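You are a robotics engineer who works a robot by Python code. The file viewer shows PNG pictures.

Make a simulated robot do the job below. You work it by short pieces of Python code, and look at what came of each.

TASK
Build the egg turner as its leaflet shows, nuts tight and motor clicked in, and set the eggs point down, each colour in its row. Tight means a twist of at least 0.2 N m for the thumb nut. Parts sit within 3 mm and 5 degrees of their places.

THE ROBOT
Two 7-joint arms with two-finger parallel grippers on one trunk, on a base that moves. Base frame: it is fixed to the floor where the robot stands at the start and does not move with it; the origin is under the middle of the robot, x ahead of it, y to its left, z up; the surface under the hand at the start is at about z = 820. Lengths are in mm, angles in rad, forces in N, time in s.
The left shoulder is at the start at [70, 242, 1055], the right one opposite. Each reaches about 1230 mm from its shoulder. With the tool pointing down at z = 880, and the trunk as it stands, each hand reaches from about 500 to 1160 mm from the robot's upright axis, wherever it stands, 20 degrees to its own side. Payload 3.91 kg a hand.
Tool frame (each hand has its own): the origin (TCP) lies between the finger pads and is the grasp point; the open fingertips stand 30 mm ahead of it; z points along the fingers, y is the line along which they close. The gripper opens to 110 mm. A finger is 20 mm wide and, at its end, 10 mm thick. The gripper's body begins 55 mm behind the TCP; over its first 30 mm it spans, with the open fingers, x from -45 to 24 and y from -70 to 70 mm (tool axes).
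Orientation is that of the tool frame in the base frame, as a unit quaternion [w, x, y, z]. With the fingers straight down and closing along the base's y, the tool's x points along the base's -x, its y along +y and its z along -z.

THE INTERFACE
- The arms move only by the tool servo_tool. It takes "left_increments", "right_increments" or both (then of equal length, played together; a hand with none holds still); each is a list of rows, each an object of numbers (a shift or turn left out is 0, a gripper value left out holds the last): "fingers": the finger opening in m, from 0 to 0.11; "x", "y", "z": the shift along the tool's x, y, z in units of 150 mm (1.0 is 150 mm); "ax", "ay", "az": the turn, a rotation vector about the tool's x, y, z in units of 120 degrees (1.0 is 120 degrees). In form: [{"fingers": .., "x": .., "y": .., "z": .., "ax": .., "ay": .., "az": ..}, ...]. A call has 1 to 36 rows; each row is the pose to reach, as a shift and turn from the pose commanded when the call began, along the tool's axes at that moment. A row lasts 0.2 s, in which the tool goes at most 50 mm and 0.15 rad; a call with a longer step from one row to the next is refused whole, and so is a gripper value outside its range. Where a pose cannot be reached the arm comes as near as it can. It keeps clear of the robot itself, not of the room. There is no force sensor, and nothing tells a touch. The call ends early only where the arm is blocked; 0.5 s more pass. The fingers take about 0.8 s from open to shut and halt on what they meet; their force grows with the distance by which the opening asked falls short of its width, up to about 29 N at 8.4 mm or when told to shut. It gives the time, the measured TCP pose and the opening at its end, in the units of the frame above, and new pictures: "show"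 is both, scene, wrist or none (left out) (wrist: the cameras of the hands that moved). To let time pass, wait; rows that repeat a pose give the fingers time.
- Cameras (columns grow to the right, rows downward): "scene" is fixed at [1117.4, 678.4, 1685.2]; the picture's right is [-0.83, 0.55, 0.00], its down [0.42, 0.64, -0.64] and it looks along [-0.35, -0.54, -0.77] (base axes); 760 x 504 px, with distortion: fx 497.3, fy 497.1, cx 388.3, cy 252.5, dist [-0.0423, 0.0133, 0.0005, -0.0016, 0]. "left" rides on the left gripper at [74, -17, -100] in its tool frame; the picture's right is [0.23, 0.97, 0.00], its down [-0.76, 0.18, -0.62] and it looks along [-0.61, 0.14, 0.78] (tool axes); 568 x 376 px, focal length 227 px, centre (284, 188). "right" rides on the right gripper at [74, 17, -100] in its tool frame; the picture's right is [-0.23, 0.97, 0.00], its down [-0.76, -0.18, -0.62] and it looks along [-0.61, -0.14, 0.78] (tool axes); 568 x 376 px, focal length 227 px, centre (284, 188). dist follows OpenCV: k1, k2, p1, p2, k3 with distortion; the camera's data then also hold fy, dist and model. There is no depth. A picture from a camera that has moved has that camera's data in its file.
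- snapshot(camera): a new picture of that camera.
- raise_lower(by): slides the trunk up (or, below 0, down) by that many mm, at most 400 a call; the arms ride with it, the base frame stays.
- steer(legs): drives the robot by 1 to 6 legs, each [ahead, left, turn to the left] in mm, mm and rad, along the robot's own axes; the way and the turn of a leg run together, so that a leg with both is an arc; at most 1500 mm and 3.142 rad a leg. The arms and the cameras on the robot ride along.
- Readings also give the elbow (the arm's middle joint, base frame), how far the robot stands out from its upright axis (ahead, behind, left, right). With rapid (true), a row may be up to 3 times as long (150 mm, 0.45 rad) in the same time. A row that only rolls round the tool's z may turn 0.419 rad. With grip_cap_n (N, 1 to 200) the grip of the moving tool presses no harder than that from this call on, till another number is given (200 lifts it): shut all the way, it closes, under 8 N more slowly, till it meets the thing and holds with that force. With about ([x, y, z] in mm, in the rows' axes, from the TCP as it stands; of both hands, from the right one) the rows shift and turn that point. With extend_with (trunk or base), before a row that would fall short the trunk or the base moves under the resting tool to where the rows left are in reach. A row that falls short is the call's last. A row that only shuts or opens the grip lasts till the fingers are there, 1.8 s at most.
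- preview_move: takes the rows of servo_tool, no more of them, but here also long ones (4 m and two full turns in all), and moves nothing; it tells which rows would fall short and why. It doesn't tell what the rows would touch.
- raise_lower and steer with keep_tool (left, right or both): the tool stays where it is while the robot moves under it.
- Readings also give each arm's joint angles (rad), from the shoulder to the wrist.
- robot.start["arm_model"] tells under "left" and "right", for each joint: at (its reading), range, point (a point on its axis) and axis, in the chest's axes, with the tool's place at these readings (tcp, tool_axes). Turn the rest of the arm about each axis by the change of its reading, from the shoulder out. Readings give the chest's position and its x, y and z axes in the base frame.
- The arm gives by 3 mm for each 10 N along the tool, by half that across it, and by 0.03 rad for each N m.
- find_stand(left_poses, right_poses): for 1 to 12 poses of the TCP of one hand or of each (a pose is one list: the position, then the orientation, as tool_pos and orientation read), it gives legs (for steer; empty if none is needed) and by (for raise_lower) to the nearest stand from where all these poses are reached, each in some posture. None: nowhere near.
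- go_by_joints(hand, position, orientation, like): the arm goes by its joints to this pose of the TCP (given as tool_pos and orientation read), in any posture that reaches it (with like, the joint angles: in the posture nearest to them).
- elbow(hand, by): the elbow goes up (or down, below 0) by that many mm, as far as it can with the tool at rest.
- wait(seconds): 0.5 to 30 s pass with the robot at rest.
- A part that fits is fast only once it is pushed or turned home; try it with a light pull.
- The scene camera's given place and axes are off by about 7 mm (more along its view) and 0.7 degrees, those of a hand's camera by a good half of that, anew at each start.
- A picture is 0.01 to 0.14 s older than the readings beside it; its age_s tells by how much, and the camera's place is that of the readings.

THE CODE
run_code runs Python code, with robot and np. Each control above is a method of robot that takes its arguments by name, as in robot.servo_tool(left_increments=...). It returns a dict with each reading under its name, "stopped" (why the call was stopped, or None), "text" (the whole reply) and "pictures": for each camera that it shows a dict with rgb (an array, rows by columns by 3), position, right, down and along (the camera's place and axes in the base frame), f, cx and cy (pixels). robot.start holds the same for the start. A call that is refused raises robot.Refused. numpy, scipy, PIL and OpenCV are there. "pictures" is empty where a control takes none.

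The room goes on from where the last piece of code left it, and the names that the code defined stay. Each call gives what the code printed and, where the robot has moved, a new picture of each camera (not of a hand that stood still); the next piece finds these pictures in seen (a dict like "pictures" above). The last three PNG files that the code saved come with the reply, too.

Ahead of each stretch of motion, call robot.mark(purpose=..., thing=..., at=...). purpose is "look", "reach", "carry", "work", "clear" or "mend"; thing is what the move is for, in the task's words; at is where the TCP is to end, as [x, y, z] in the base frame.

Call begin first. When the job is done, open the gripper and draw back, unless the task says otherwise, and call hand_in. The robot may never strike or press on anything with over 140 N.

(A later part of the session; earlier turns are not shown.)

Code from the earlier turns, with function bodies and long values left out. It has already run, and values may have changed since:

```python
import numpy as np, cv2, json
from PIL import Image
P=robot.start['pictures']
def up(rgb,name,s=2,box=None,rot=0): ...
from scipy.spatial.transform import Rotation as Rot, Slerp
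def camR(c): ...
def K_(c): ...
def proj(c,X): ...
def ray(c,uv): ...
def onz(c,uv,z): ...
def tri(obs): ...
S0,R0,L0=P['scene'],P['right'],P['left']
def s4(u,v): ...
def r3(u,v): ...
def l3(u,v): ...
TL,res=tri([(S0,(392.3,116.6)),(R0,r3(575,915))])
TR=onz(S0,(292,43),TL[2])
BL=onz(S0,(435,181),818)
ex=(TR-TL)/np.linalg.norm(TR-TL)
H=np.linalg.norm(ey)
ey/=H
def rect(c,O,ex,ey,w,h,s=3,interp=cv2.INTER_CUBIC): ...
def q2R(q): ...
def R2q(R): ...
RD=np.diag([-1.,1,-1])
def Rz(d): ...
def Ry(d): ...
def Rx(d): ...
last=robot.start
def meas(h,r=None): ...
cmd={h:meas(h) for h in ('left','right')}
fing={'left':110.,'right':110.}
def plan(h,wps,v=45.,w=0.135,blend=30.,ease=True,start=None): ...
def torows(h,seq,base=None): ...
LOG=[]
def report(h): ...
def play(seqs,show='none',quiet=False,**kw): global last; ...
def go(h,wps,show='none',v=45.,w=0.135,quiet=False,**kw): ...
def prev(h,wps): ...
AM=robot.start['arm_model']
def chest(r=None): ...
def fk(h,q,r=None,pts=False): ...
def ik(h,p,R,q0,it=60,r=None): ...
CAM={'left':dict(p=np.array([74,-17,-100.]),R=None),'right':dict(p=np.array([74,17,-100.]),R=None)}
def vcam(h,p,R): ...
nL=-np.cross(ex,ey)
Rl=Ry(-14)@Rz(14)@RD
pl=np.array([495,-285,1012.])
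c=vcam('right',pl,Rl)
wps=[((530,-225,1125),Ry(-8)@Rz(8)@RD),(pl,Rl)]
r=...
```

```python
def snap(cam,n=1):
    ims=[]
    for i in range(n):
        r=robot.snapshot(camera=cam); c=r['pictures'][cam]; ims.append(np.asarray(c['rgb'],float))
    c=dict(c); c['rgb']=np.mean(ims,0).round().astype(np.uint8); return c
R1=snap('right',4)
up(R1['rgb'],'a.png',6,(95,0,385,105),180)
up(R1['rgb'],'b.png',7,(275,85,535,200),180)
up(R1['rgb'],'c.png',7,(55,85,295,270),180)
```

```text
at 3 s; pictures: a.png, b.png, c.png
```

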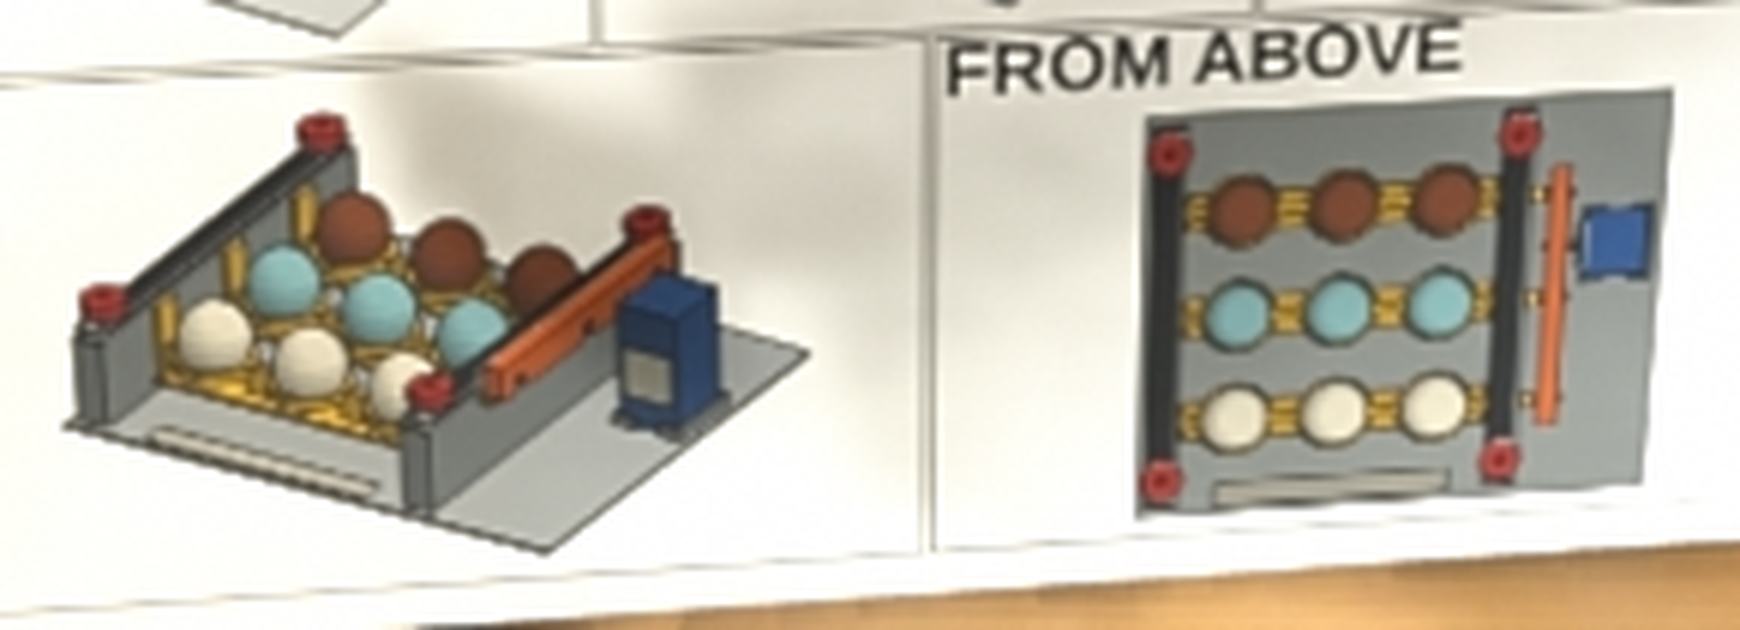

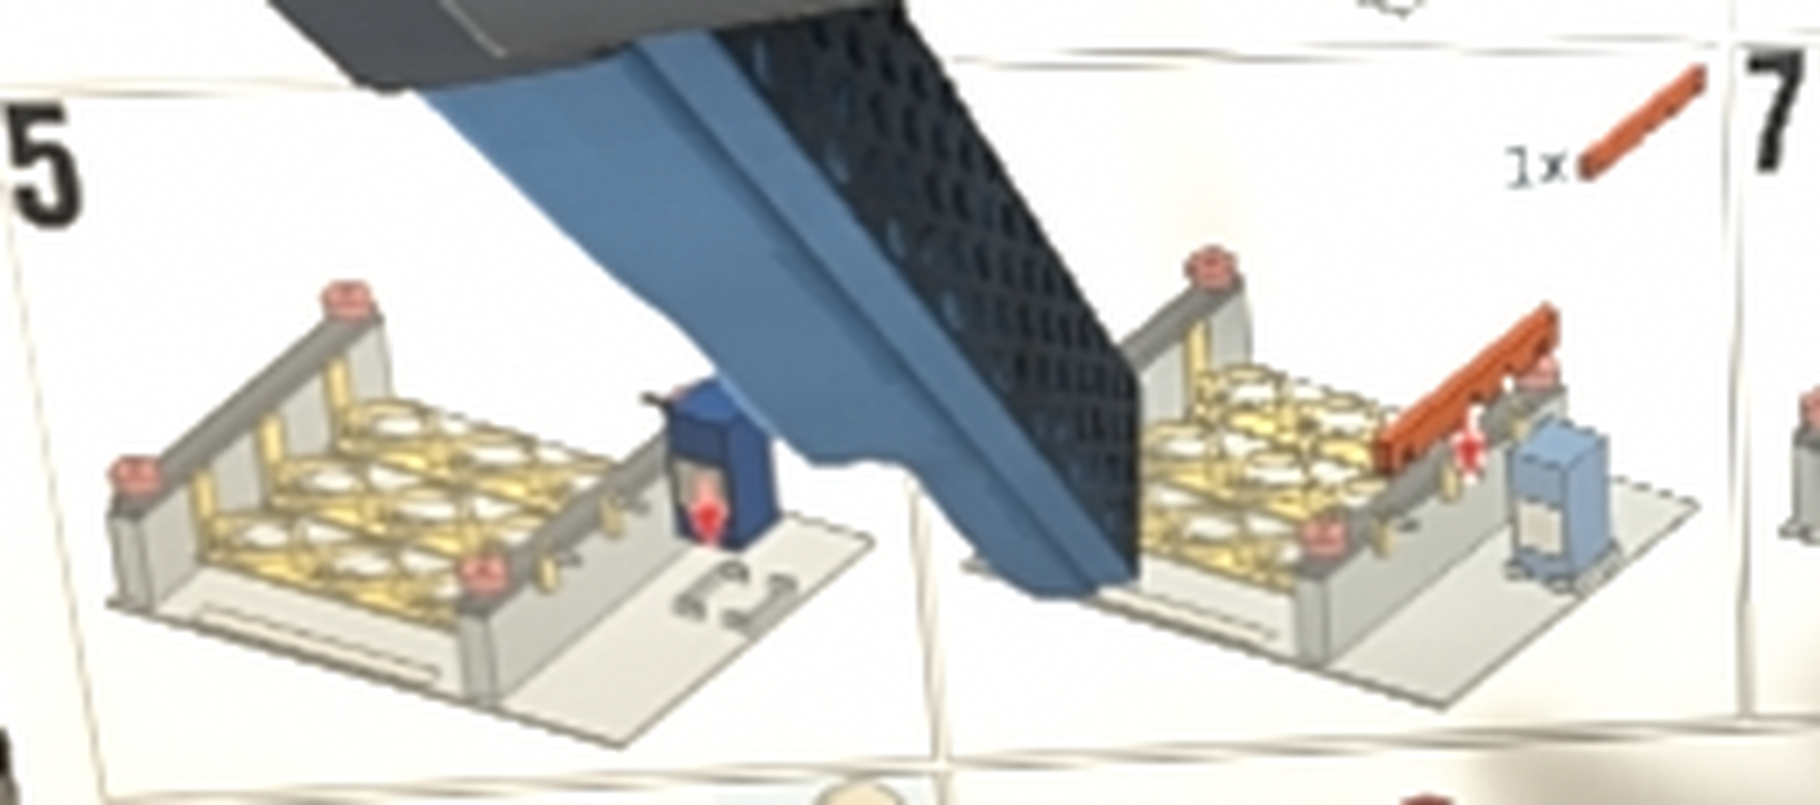

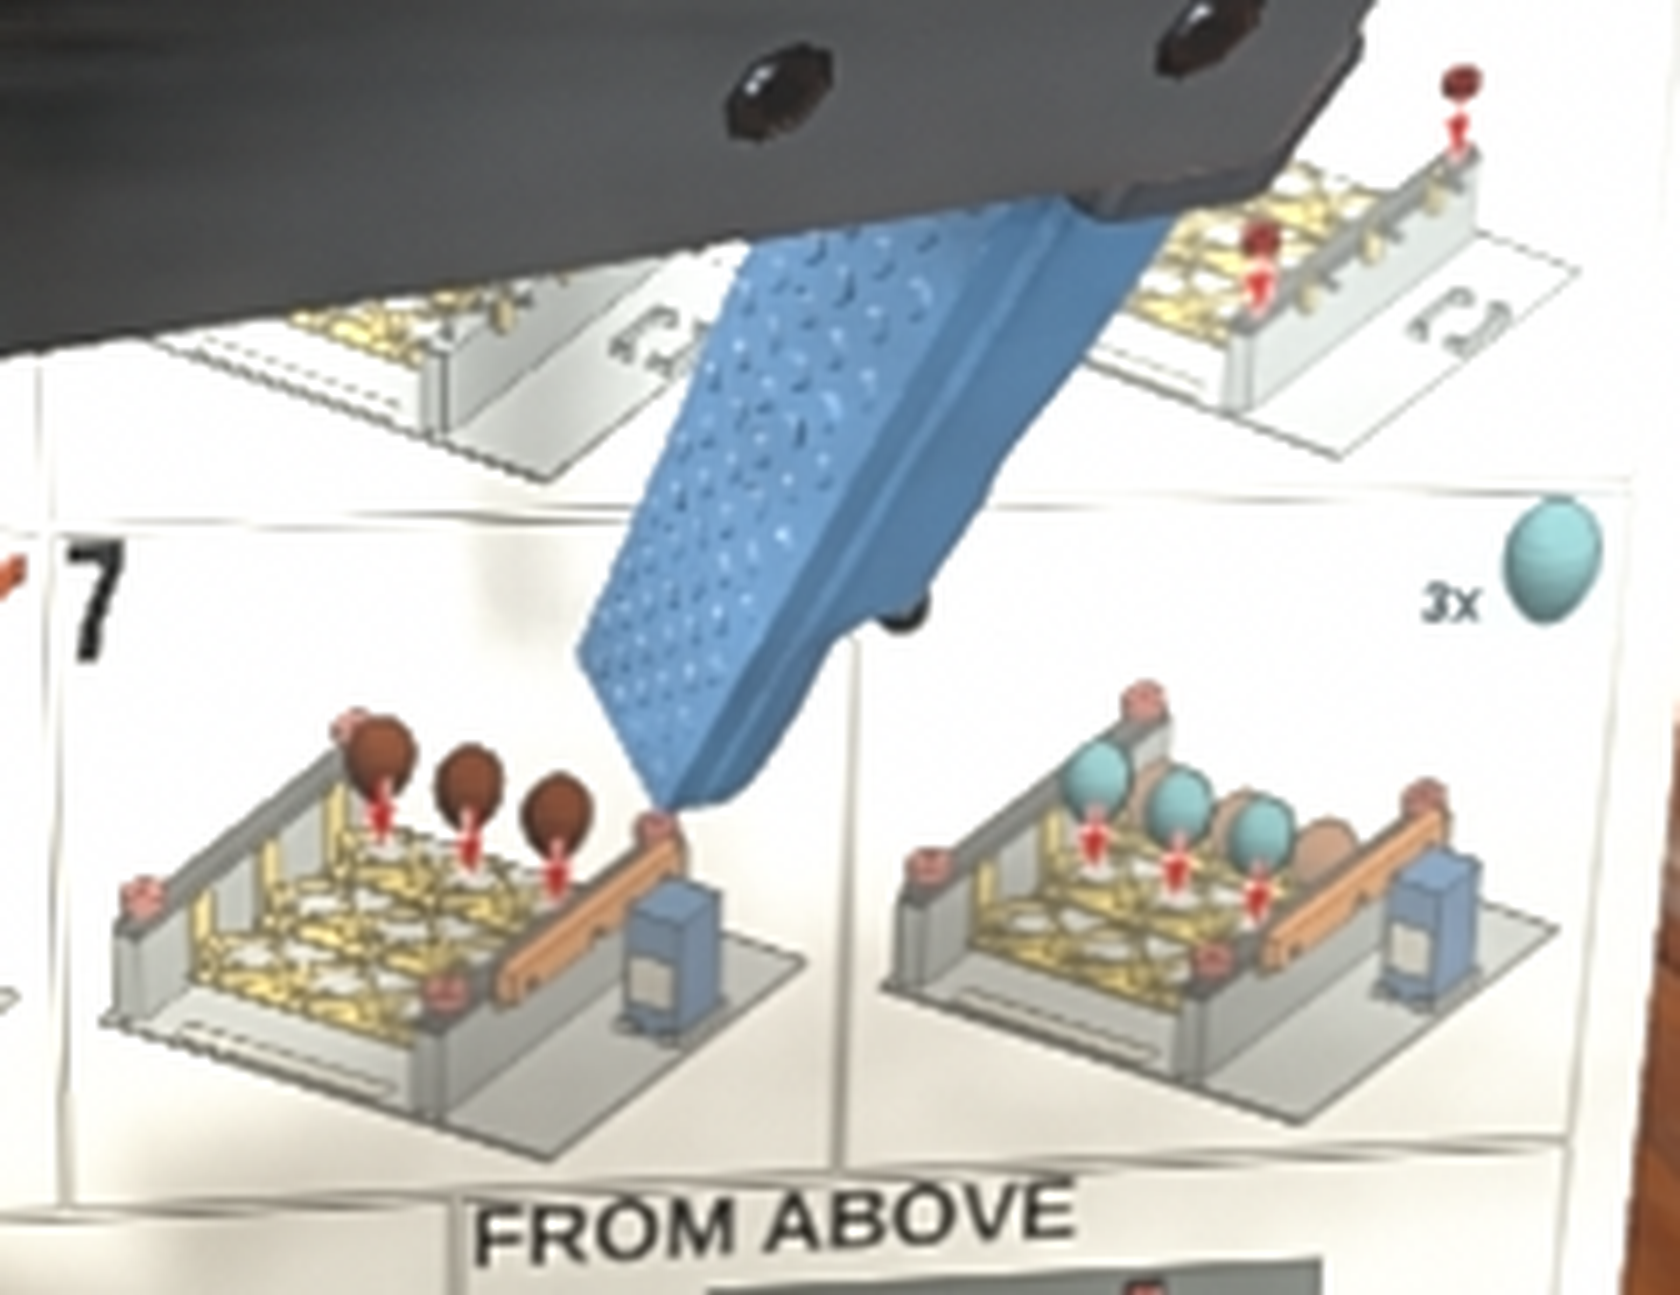

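```python
print(LOG[-1])
p,R=meas('right'); print(R.T@(R1['position']-p), np.degrees(Rot.from_matrix(CAM['right']['R'].T@R.T@camR(R1)).as_rotvec()))
r=robot.snapshot(camera='right'); print(r['text']); print(r.keys())
S1=snap('scene',10)
up(S1['rgb'],'a.png',12,(372,172,502,277))
up(S1['rgb'],'b.png',9,(325,245,515,400))
up(S1['rgb'],'c.png',9,(228,192,418,352))
```

```text
time: 2.9
left_tool_pos: [576.4, 411.7, 1089.9]
left_orientation: [0.0, 0.0, 1.0, 0.0]
left_gripper_width: 110.3
left_joint angles: [-0.185, 2.131, 0.38, 2.119, 2.121, -1.412, 0.667]
left_elbow: [159.3, 694.3, 1344.0]
right_tool_pos: [493.4, -283.9, 1013.7]
right_orientation: [0.122, -0.118, 0.985, -0.013]
right_gripper_width: 109.9
right_joint angles: [1.723, 1.25, -1.33, 2.501, -1.471, 1.681, -2.128]
right_elbow: [272.2, -745.3, 1095.1]
right joints allow a turn about the tool's z of: [5.061, -0.873]
trunk travel left (down, up): [-500.0, 440.0]
robot x, y, heading: [0.9, -0.7, -0.002]
stands out: [637.0, 270.0, 794.0, 823.0]
chest position: [6.9, 0.5, 1054.5]
chest axes: [[1.0, -0.0001, -0.006], [0.0001, 1.0, -0.0002], [0.006, 0.0002, 1.0]]
[ 72.67  18.17 -99.96] [ 0.08 -0.01 -0.27]
taken
dict_keys(['stopped', 'text', 'taken', 'pictures'])
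at 3 s; pictures: a.png, b.png, c.png
```

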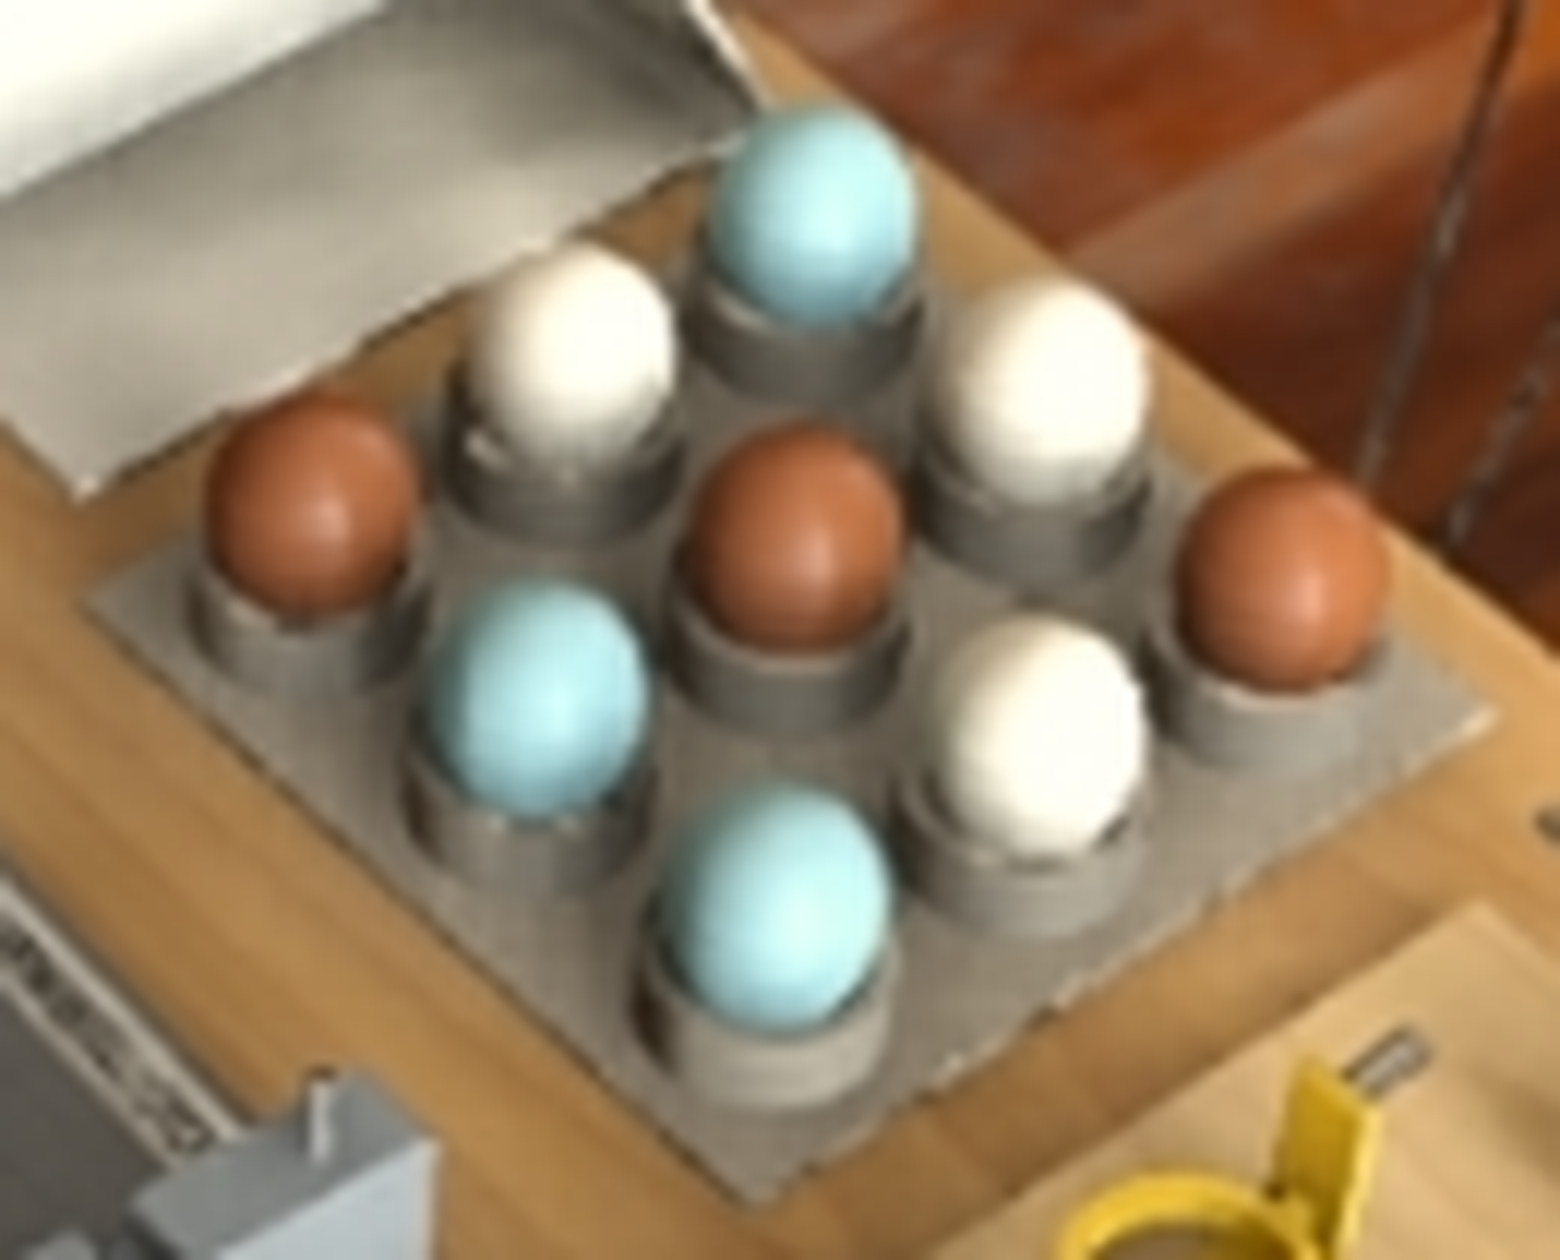

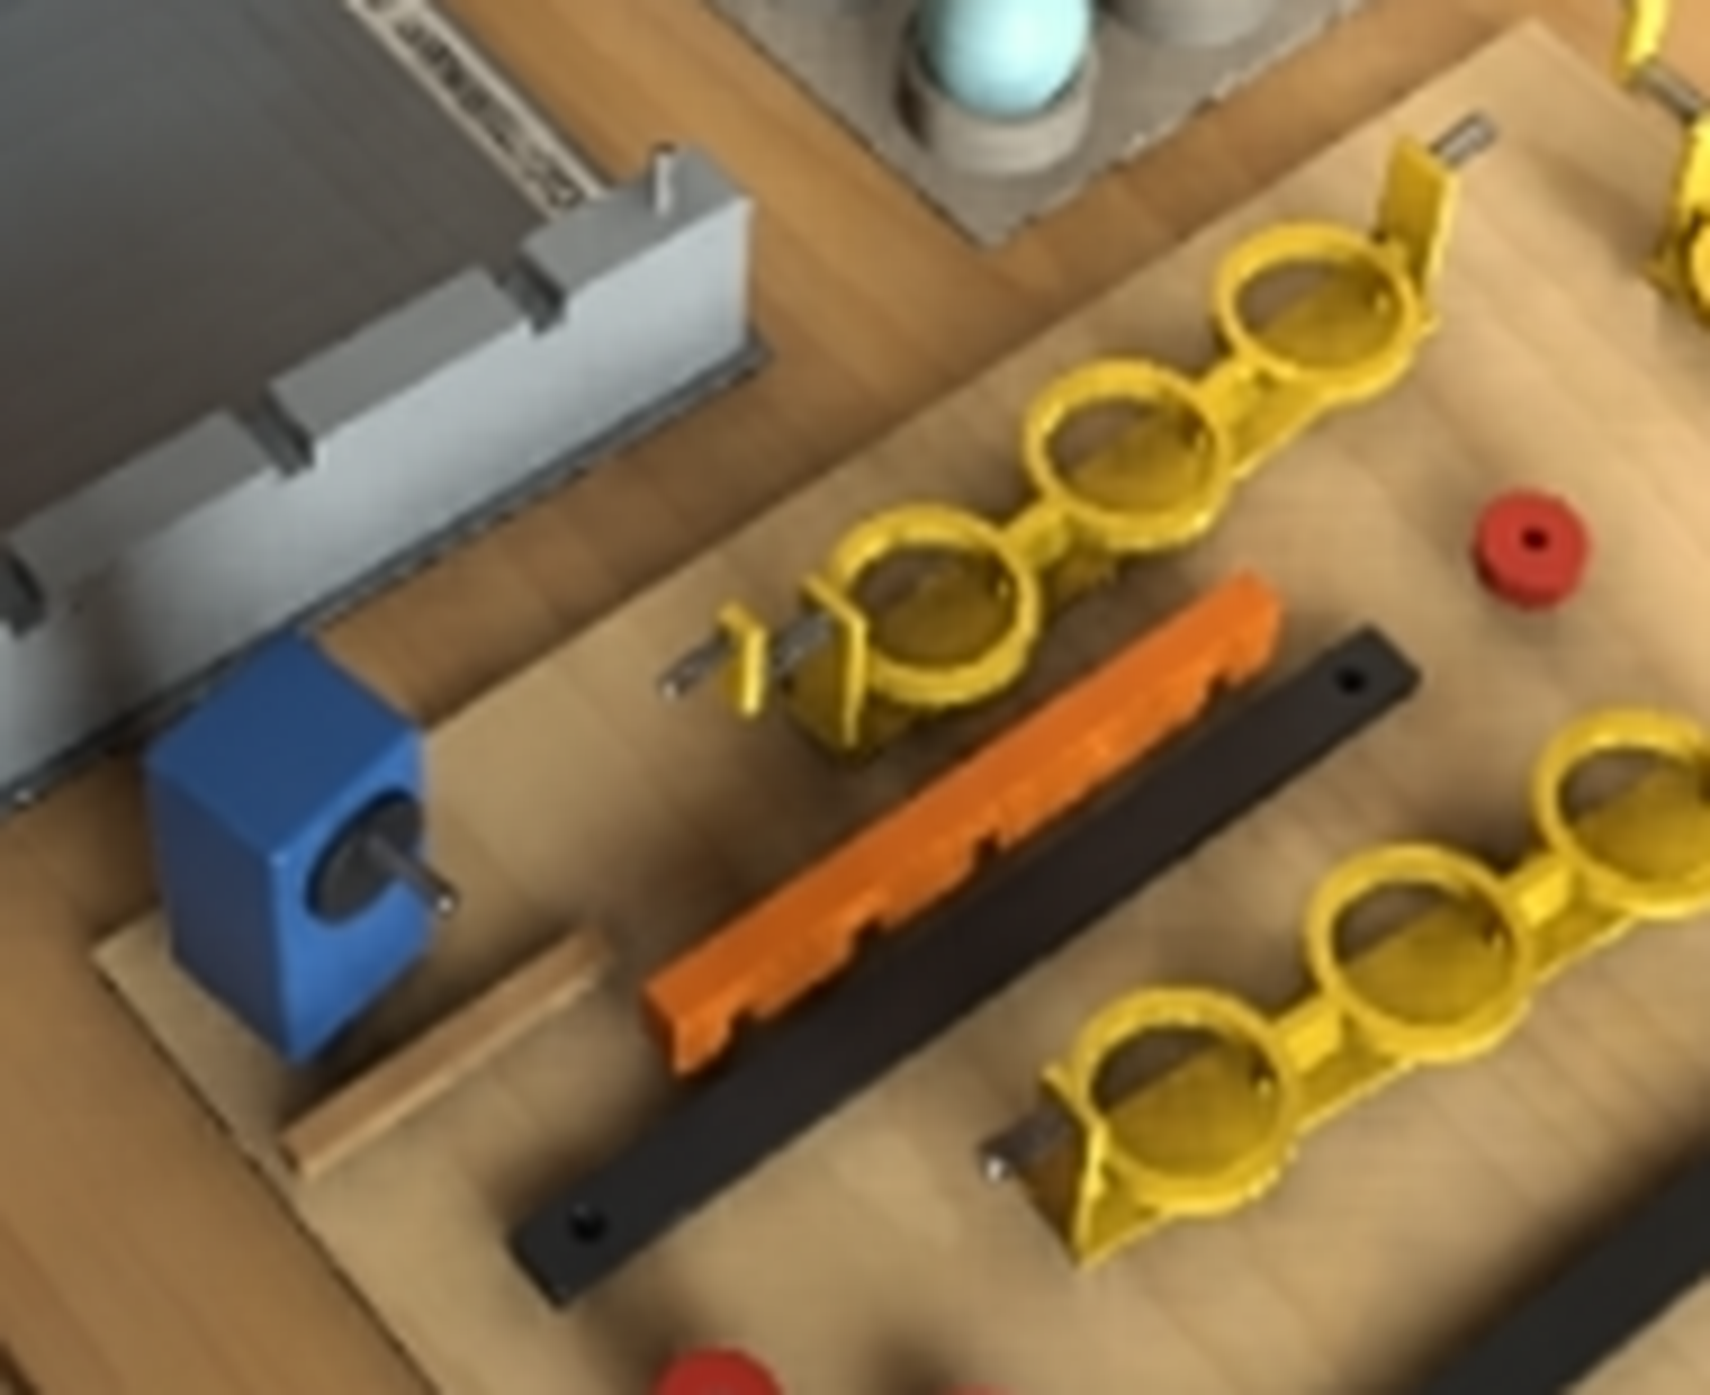

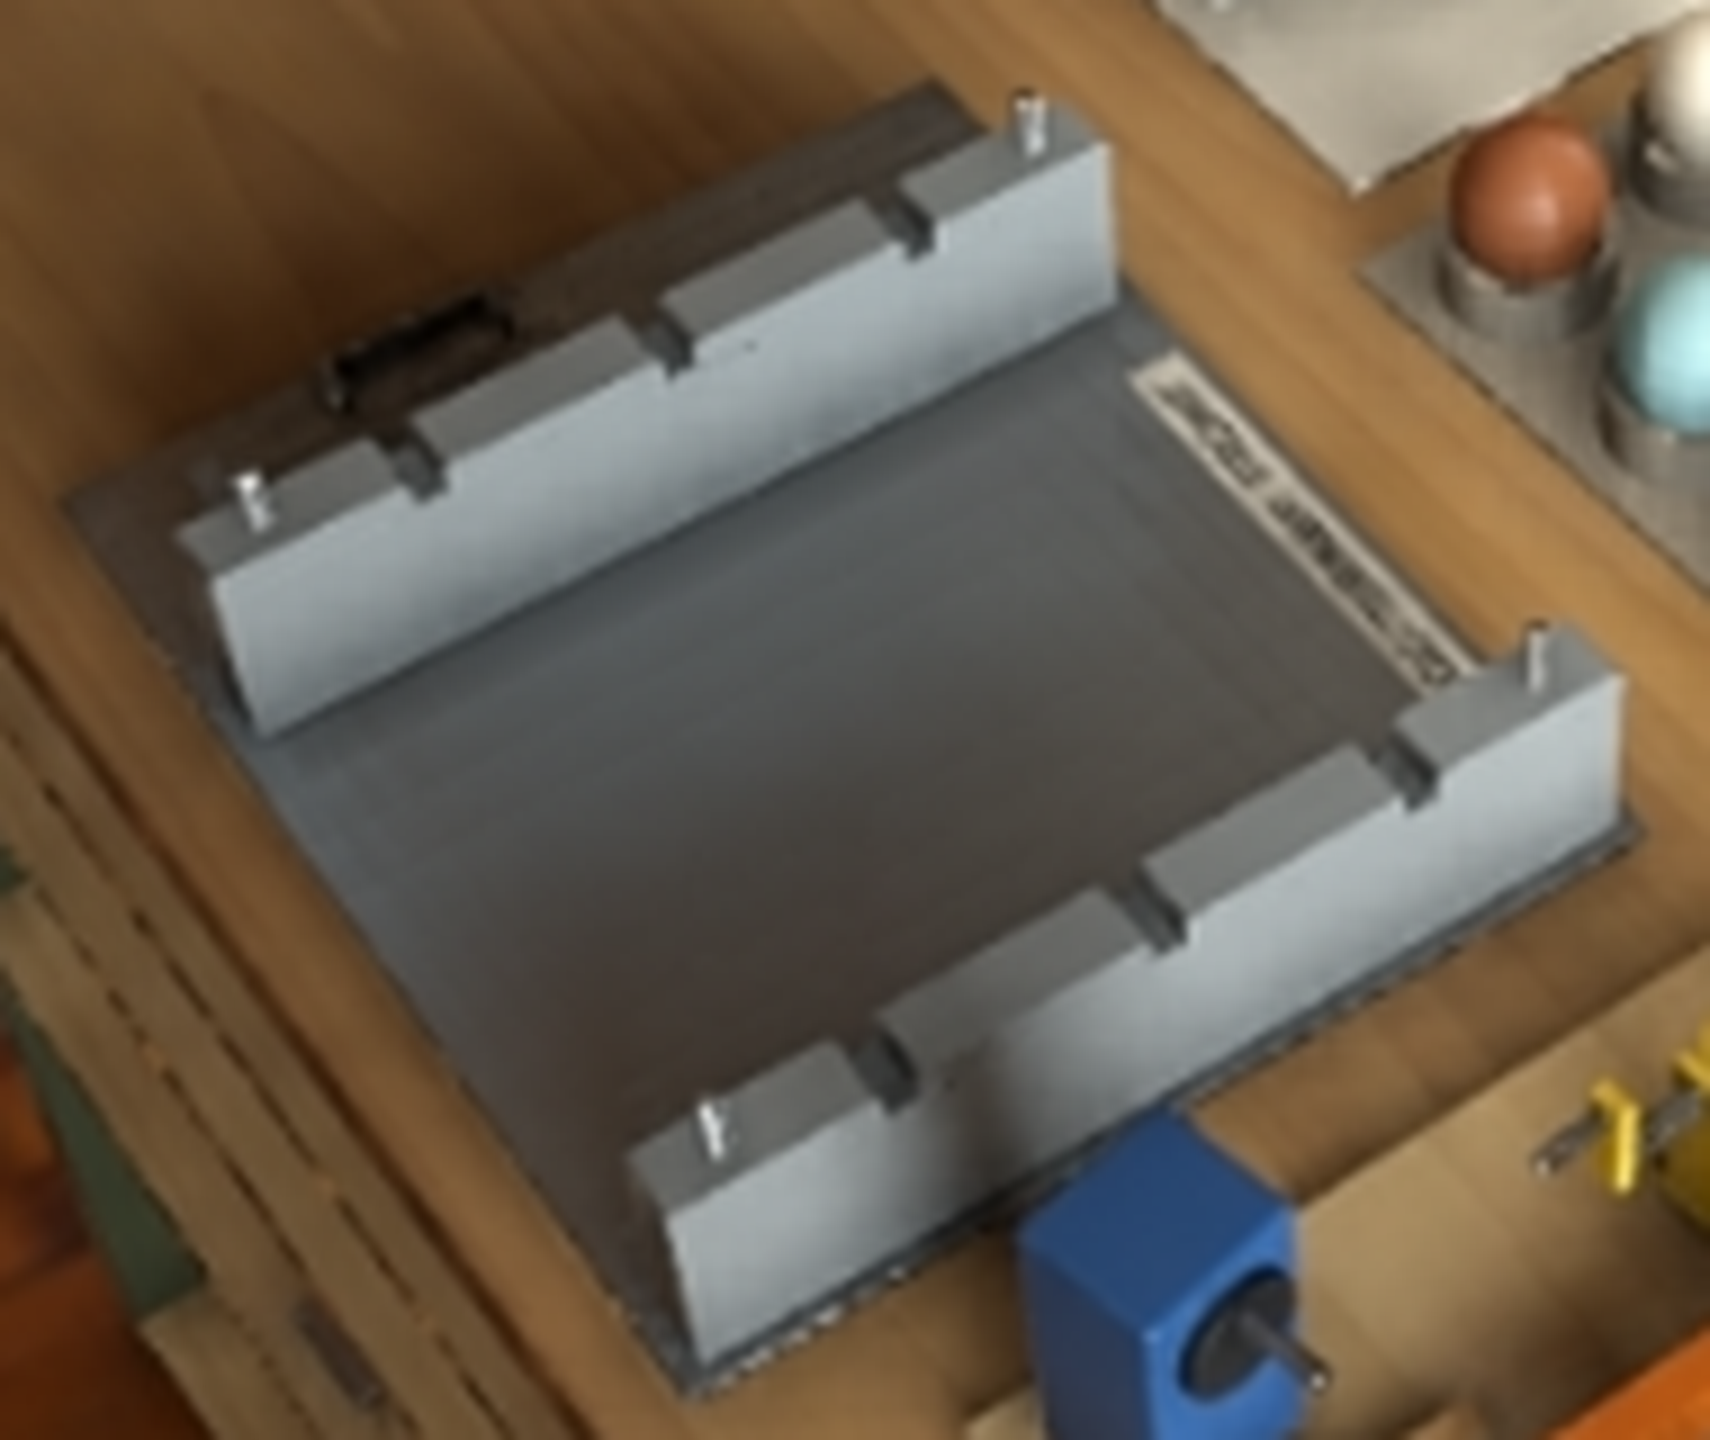

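```python
L1=snap('left',4)
np.set_printoptions(precision=4,suppress=True,linewidth=160)
for c in (L0,L1): print(c['position'],c['right'],c['down'],c['along'])
p,R=meas('left'); print(R.T@(L1['position']-p))
print(seen['right']['position'] if 'right' in seen else None,R1['position'])
np.set_printoptions(precision=2,suppress=True,linewidth=160)
g=lambda c: cv2.cvtColor(c['rgb'],cv2.COLOR_RGB2GRAY).astype(np.float32)
for box in [(120,0,380,110),(400,20,560,160)]:
    a=g(L0)[box[1]:box[3],box[0]:box[2]]; b=g(L1)[box[1]:box[3],box[0]:box[2]]
    W=np.eye(2,3,dtype=np.float32); cc,W=cv2.findTransformECC(a,b,W,cv2.MOTION_TRANSLATION); print(cc,W[:,2])
up(L1['rgb'],'a.png',6,(0,0,290,230))
up(R0['rgb'],'b.png',7,(265,50,568,230),180)
up(S1['rgb'],'c.png',9,(425,230,615,400))
```

```text
[ 502.1  393.8 1190.1] [-0.2268  0.9739 -0.001 ] [0.7613 0.178  0.6234] [ 0.6073  0.1407 -0.7819]
[ 503.6  393.7 1189.3] [-0.2269  0.9739  0.0001] [0.7632 0.1777 0.6213] [ 0.605   0.141  -0.7836]
[ 72.8 -18.  -99.4]
[ 396.4 -283.7 1092.4] [ 396.4 -283.7 1092.4]
0.9954941343012661 [0.74 0.15]
0.9976262178317308 [0.01 0.24]
at 3 s; pictures: a.png, c.png
```

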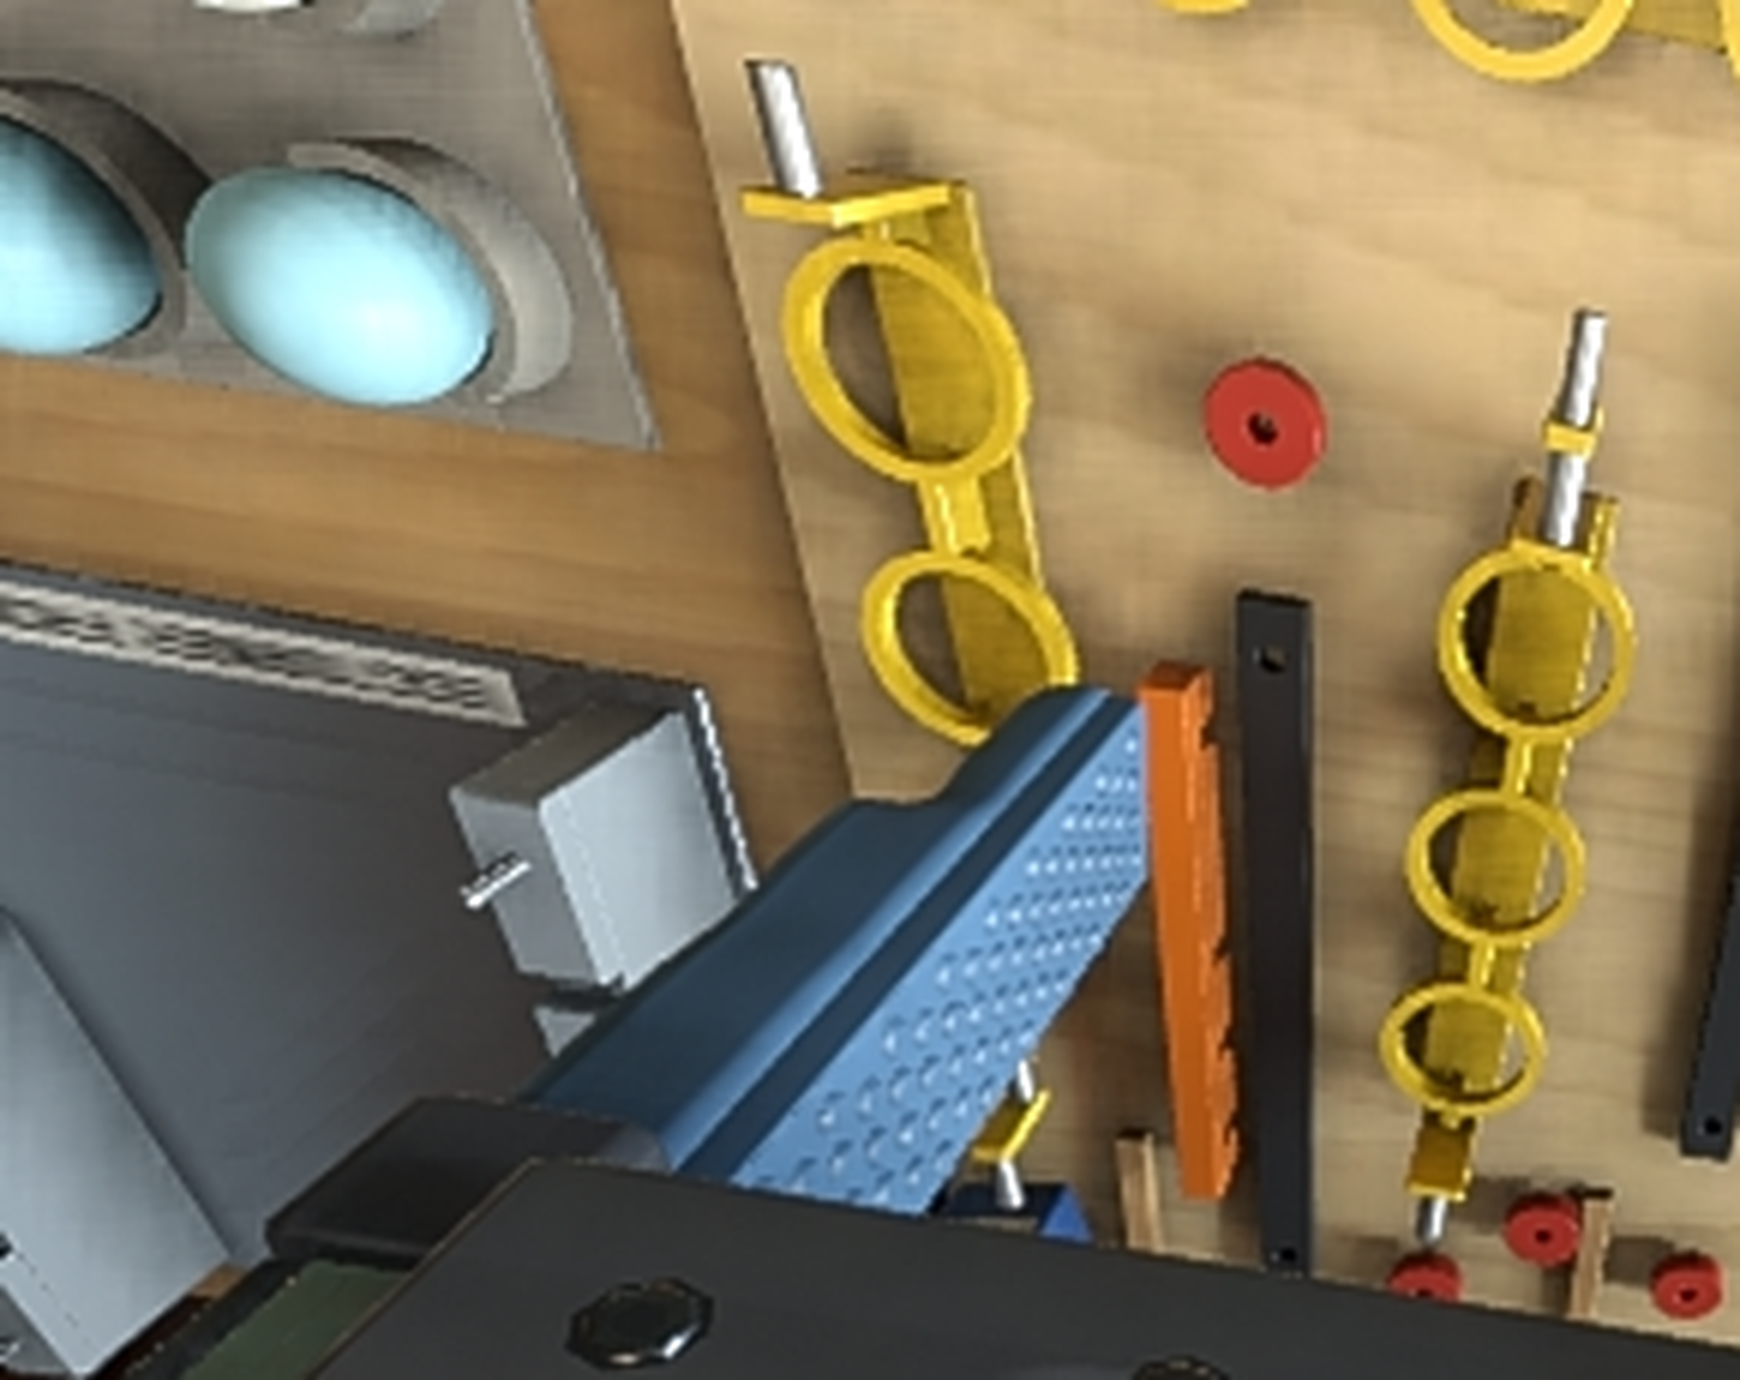

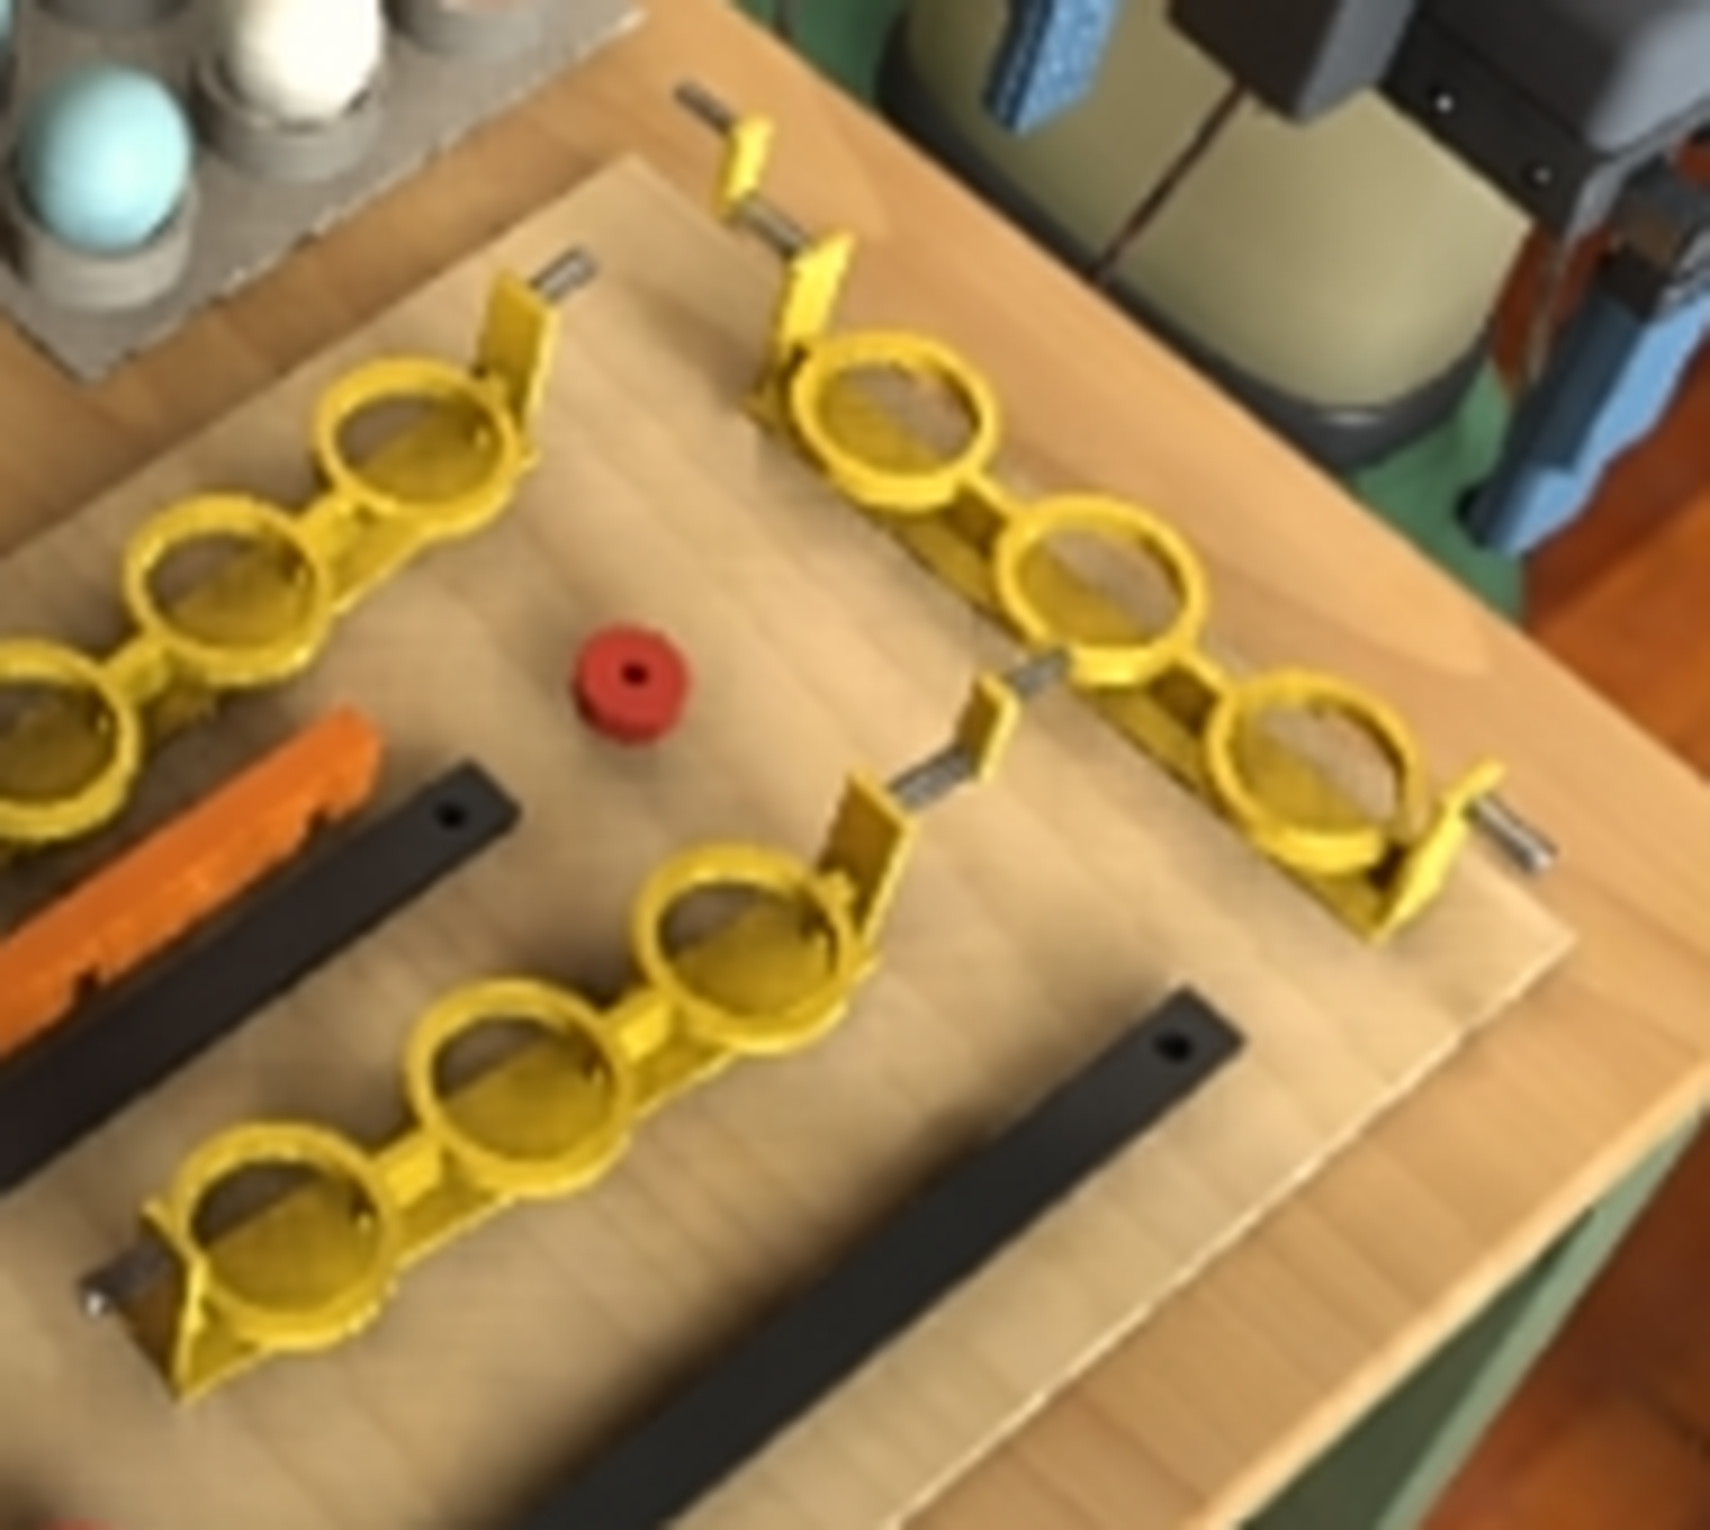

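```python
V={}
def addview(name,h,c,r=None):
    r=r or last
    V[name]=dict(h=h,c=c,tcp=meas(h,r) if h!='scene' else None,cmd=(cmd[h][0].copy(),cmd[h][1].copy()) if h!='scene' else None,w=r[h+'_gripper_width'] if h!='scene' else None)
    return c
V['S1']=dict(h='scene',c=S1)
V['L0']=dict(h='left',c=L0,tcp=meas('left',robot.start),cmd=meas('left',robot.start),w=110.3)
V['R0']=dict(h='right',c=R0,tcp=meas('right',robot.start),cmd=meas('right',robot.start),w=109.9)
addview('L1','left',L1); addview('R1','right',R1)
def look(name,h='left',n=4,save=True):
    c=addview(name,h,snap(h,n))
    if save and h!='scene': up(c['rgb'],name+'.png',3,(0,0,568,260))
    return c
def Ry_(psi): return Rz(psi)@RD
YAW=Ry_
for uv in [(524.2,275.6),(547,294.7),(570.9,314.2)]: print(onz(S1,np.array(uv)-.5,835))
wps=[((510,385,1010),YAW(-75),100)]
r=prev('left',wps)
robot.mark(purpose='reach',thing='first cradle',at=[485,340,865])
r=go('left',wps)
look('L2')
```

```text
[514.22 296.75 835.  ]
[509.22 360.58 835.  ]
[503.26 422.84 835.  ]
every row is in reach
left pos [ 510.9  384.6 1012.2] err [ 0.9 -0.4  2.2] rot err deg [0.   0.   0.11] w 99.8 q [-0.27  1.93  0.48  2.33  1.95 -1.47 -0.44] t 6.2
at 6 s; pictures: scene, left, L2.png
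```

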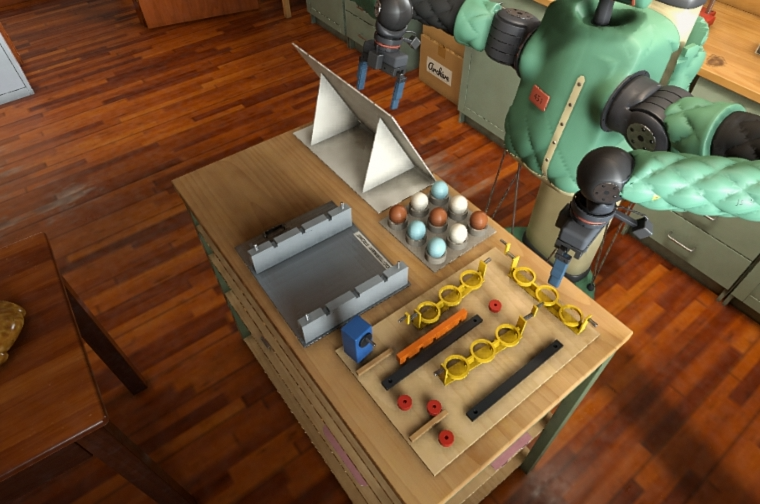

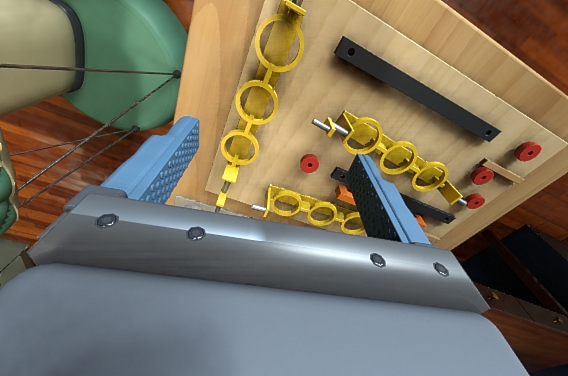

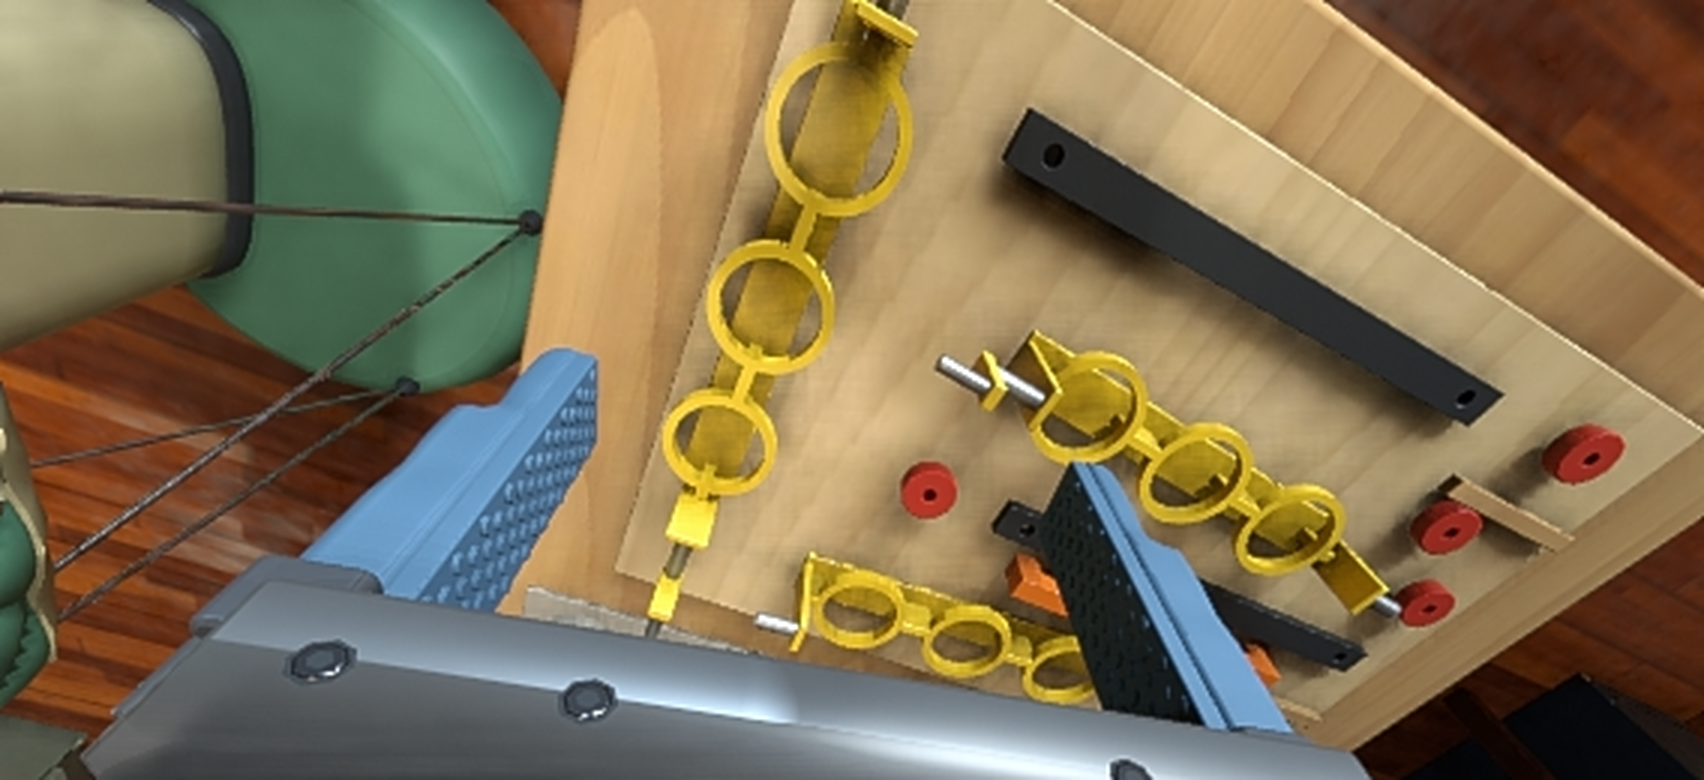

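```python
NOM={}
def nominal():
    for h in ('left','right'):
        ps=[];Rs=[]
        for n,v in V.items():
            if v['h']==h:
                p,R=v['tcp']; ps.append(R.T@(v['c']['position']-p)); Rs.append(R.T@camR(v['c']))
        NOM[h]=(np.mean(ps,0),Rot.from_matrix(np.array(Rs)).mean().as_matrix())
        print(h,NOM[h][0],np.std(ps,0),len(ps))
nominal()
def toolcam(h,X=None):
    p,R=NOM[h]
    if X is not None: p=p+X[:3]; R=Rot.from_rotvec(np.radians(X[3:6])).as_matrix()@R
    return dict(position=p,right=R[:,0],down=R[:,1],along=R[:,2],f=227.,cx=283.5,cy=187.5)
def draw(c,lines=(),pts=(),name='a.png',s=4,box=None,rot=0,gain=1,gam=1):
    rgb=np.asarray(c['rgb']).astype(np.uint8); H,W=rgb.shape[:2]
    if gam!=1 or gain!=1: rgb=np.clip(255*gain*(rgb/255.)**gam,0,255).astype(np.uint8)
    box=box or (0,0,W,H); box=[int(b) for b in box]
    im=np.array(Image.fromarray(rgb).crop(box).resize((int((box[2]-box[0])*s),int((box[3]-box[1])*s)),Image.BICUBIC))
    f=lambda uv:((np.atleast_2d(uv)+.5-np.array(box[:2]))*s-.5)
    for L in lines:
        q=np.clip(f(proj(c,L)),-1e4,1e4); cv2.polylines(im,[np.round(q*16).astype(np.int32)],False,(255,0,255),1,cv2.LINE_AA,4)
    for uv in pts:
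        for q in f(uv): cv2.circle(im,tuple(np.round(q*16).astype(int)),24,(0,255,0),-1,cv2.LINE_AA,4)
    im=Image.fromarray(im)
    if rot: im=im.rotate(rot,expand=True)
    if name: im.save(name)
    return im
c=toolcam('left'); c['rgb']=V['L2']['c']['rgb']; w=99.8
pad=lambda y:[[10,y,-40],[10,y,30],[-10,y,30],[-10,y,-40]]
draw(c,[pad(-w/2),pad(w/2)],name='a.png',s=10,box=(110,100,220,220))
draw(c,[pad(-w/2),pad(w/2)],name='b.png',s=10,box=(330,140,440,255),gam=.6)
```

```text
left [ 72.66 -17.8  -99.93] [0.14 0.21 0.41] 3
right [  72.69   18.68 -100.58] [0.02 0.51 0.62] 2
at 6 s; pictures: a.png, b.png
```

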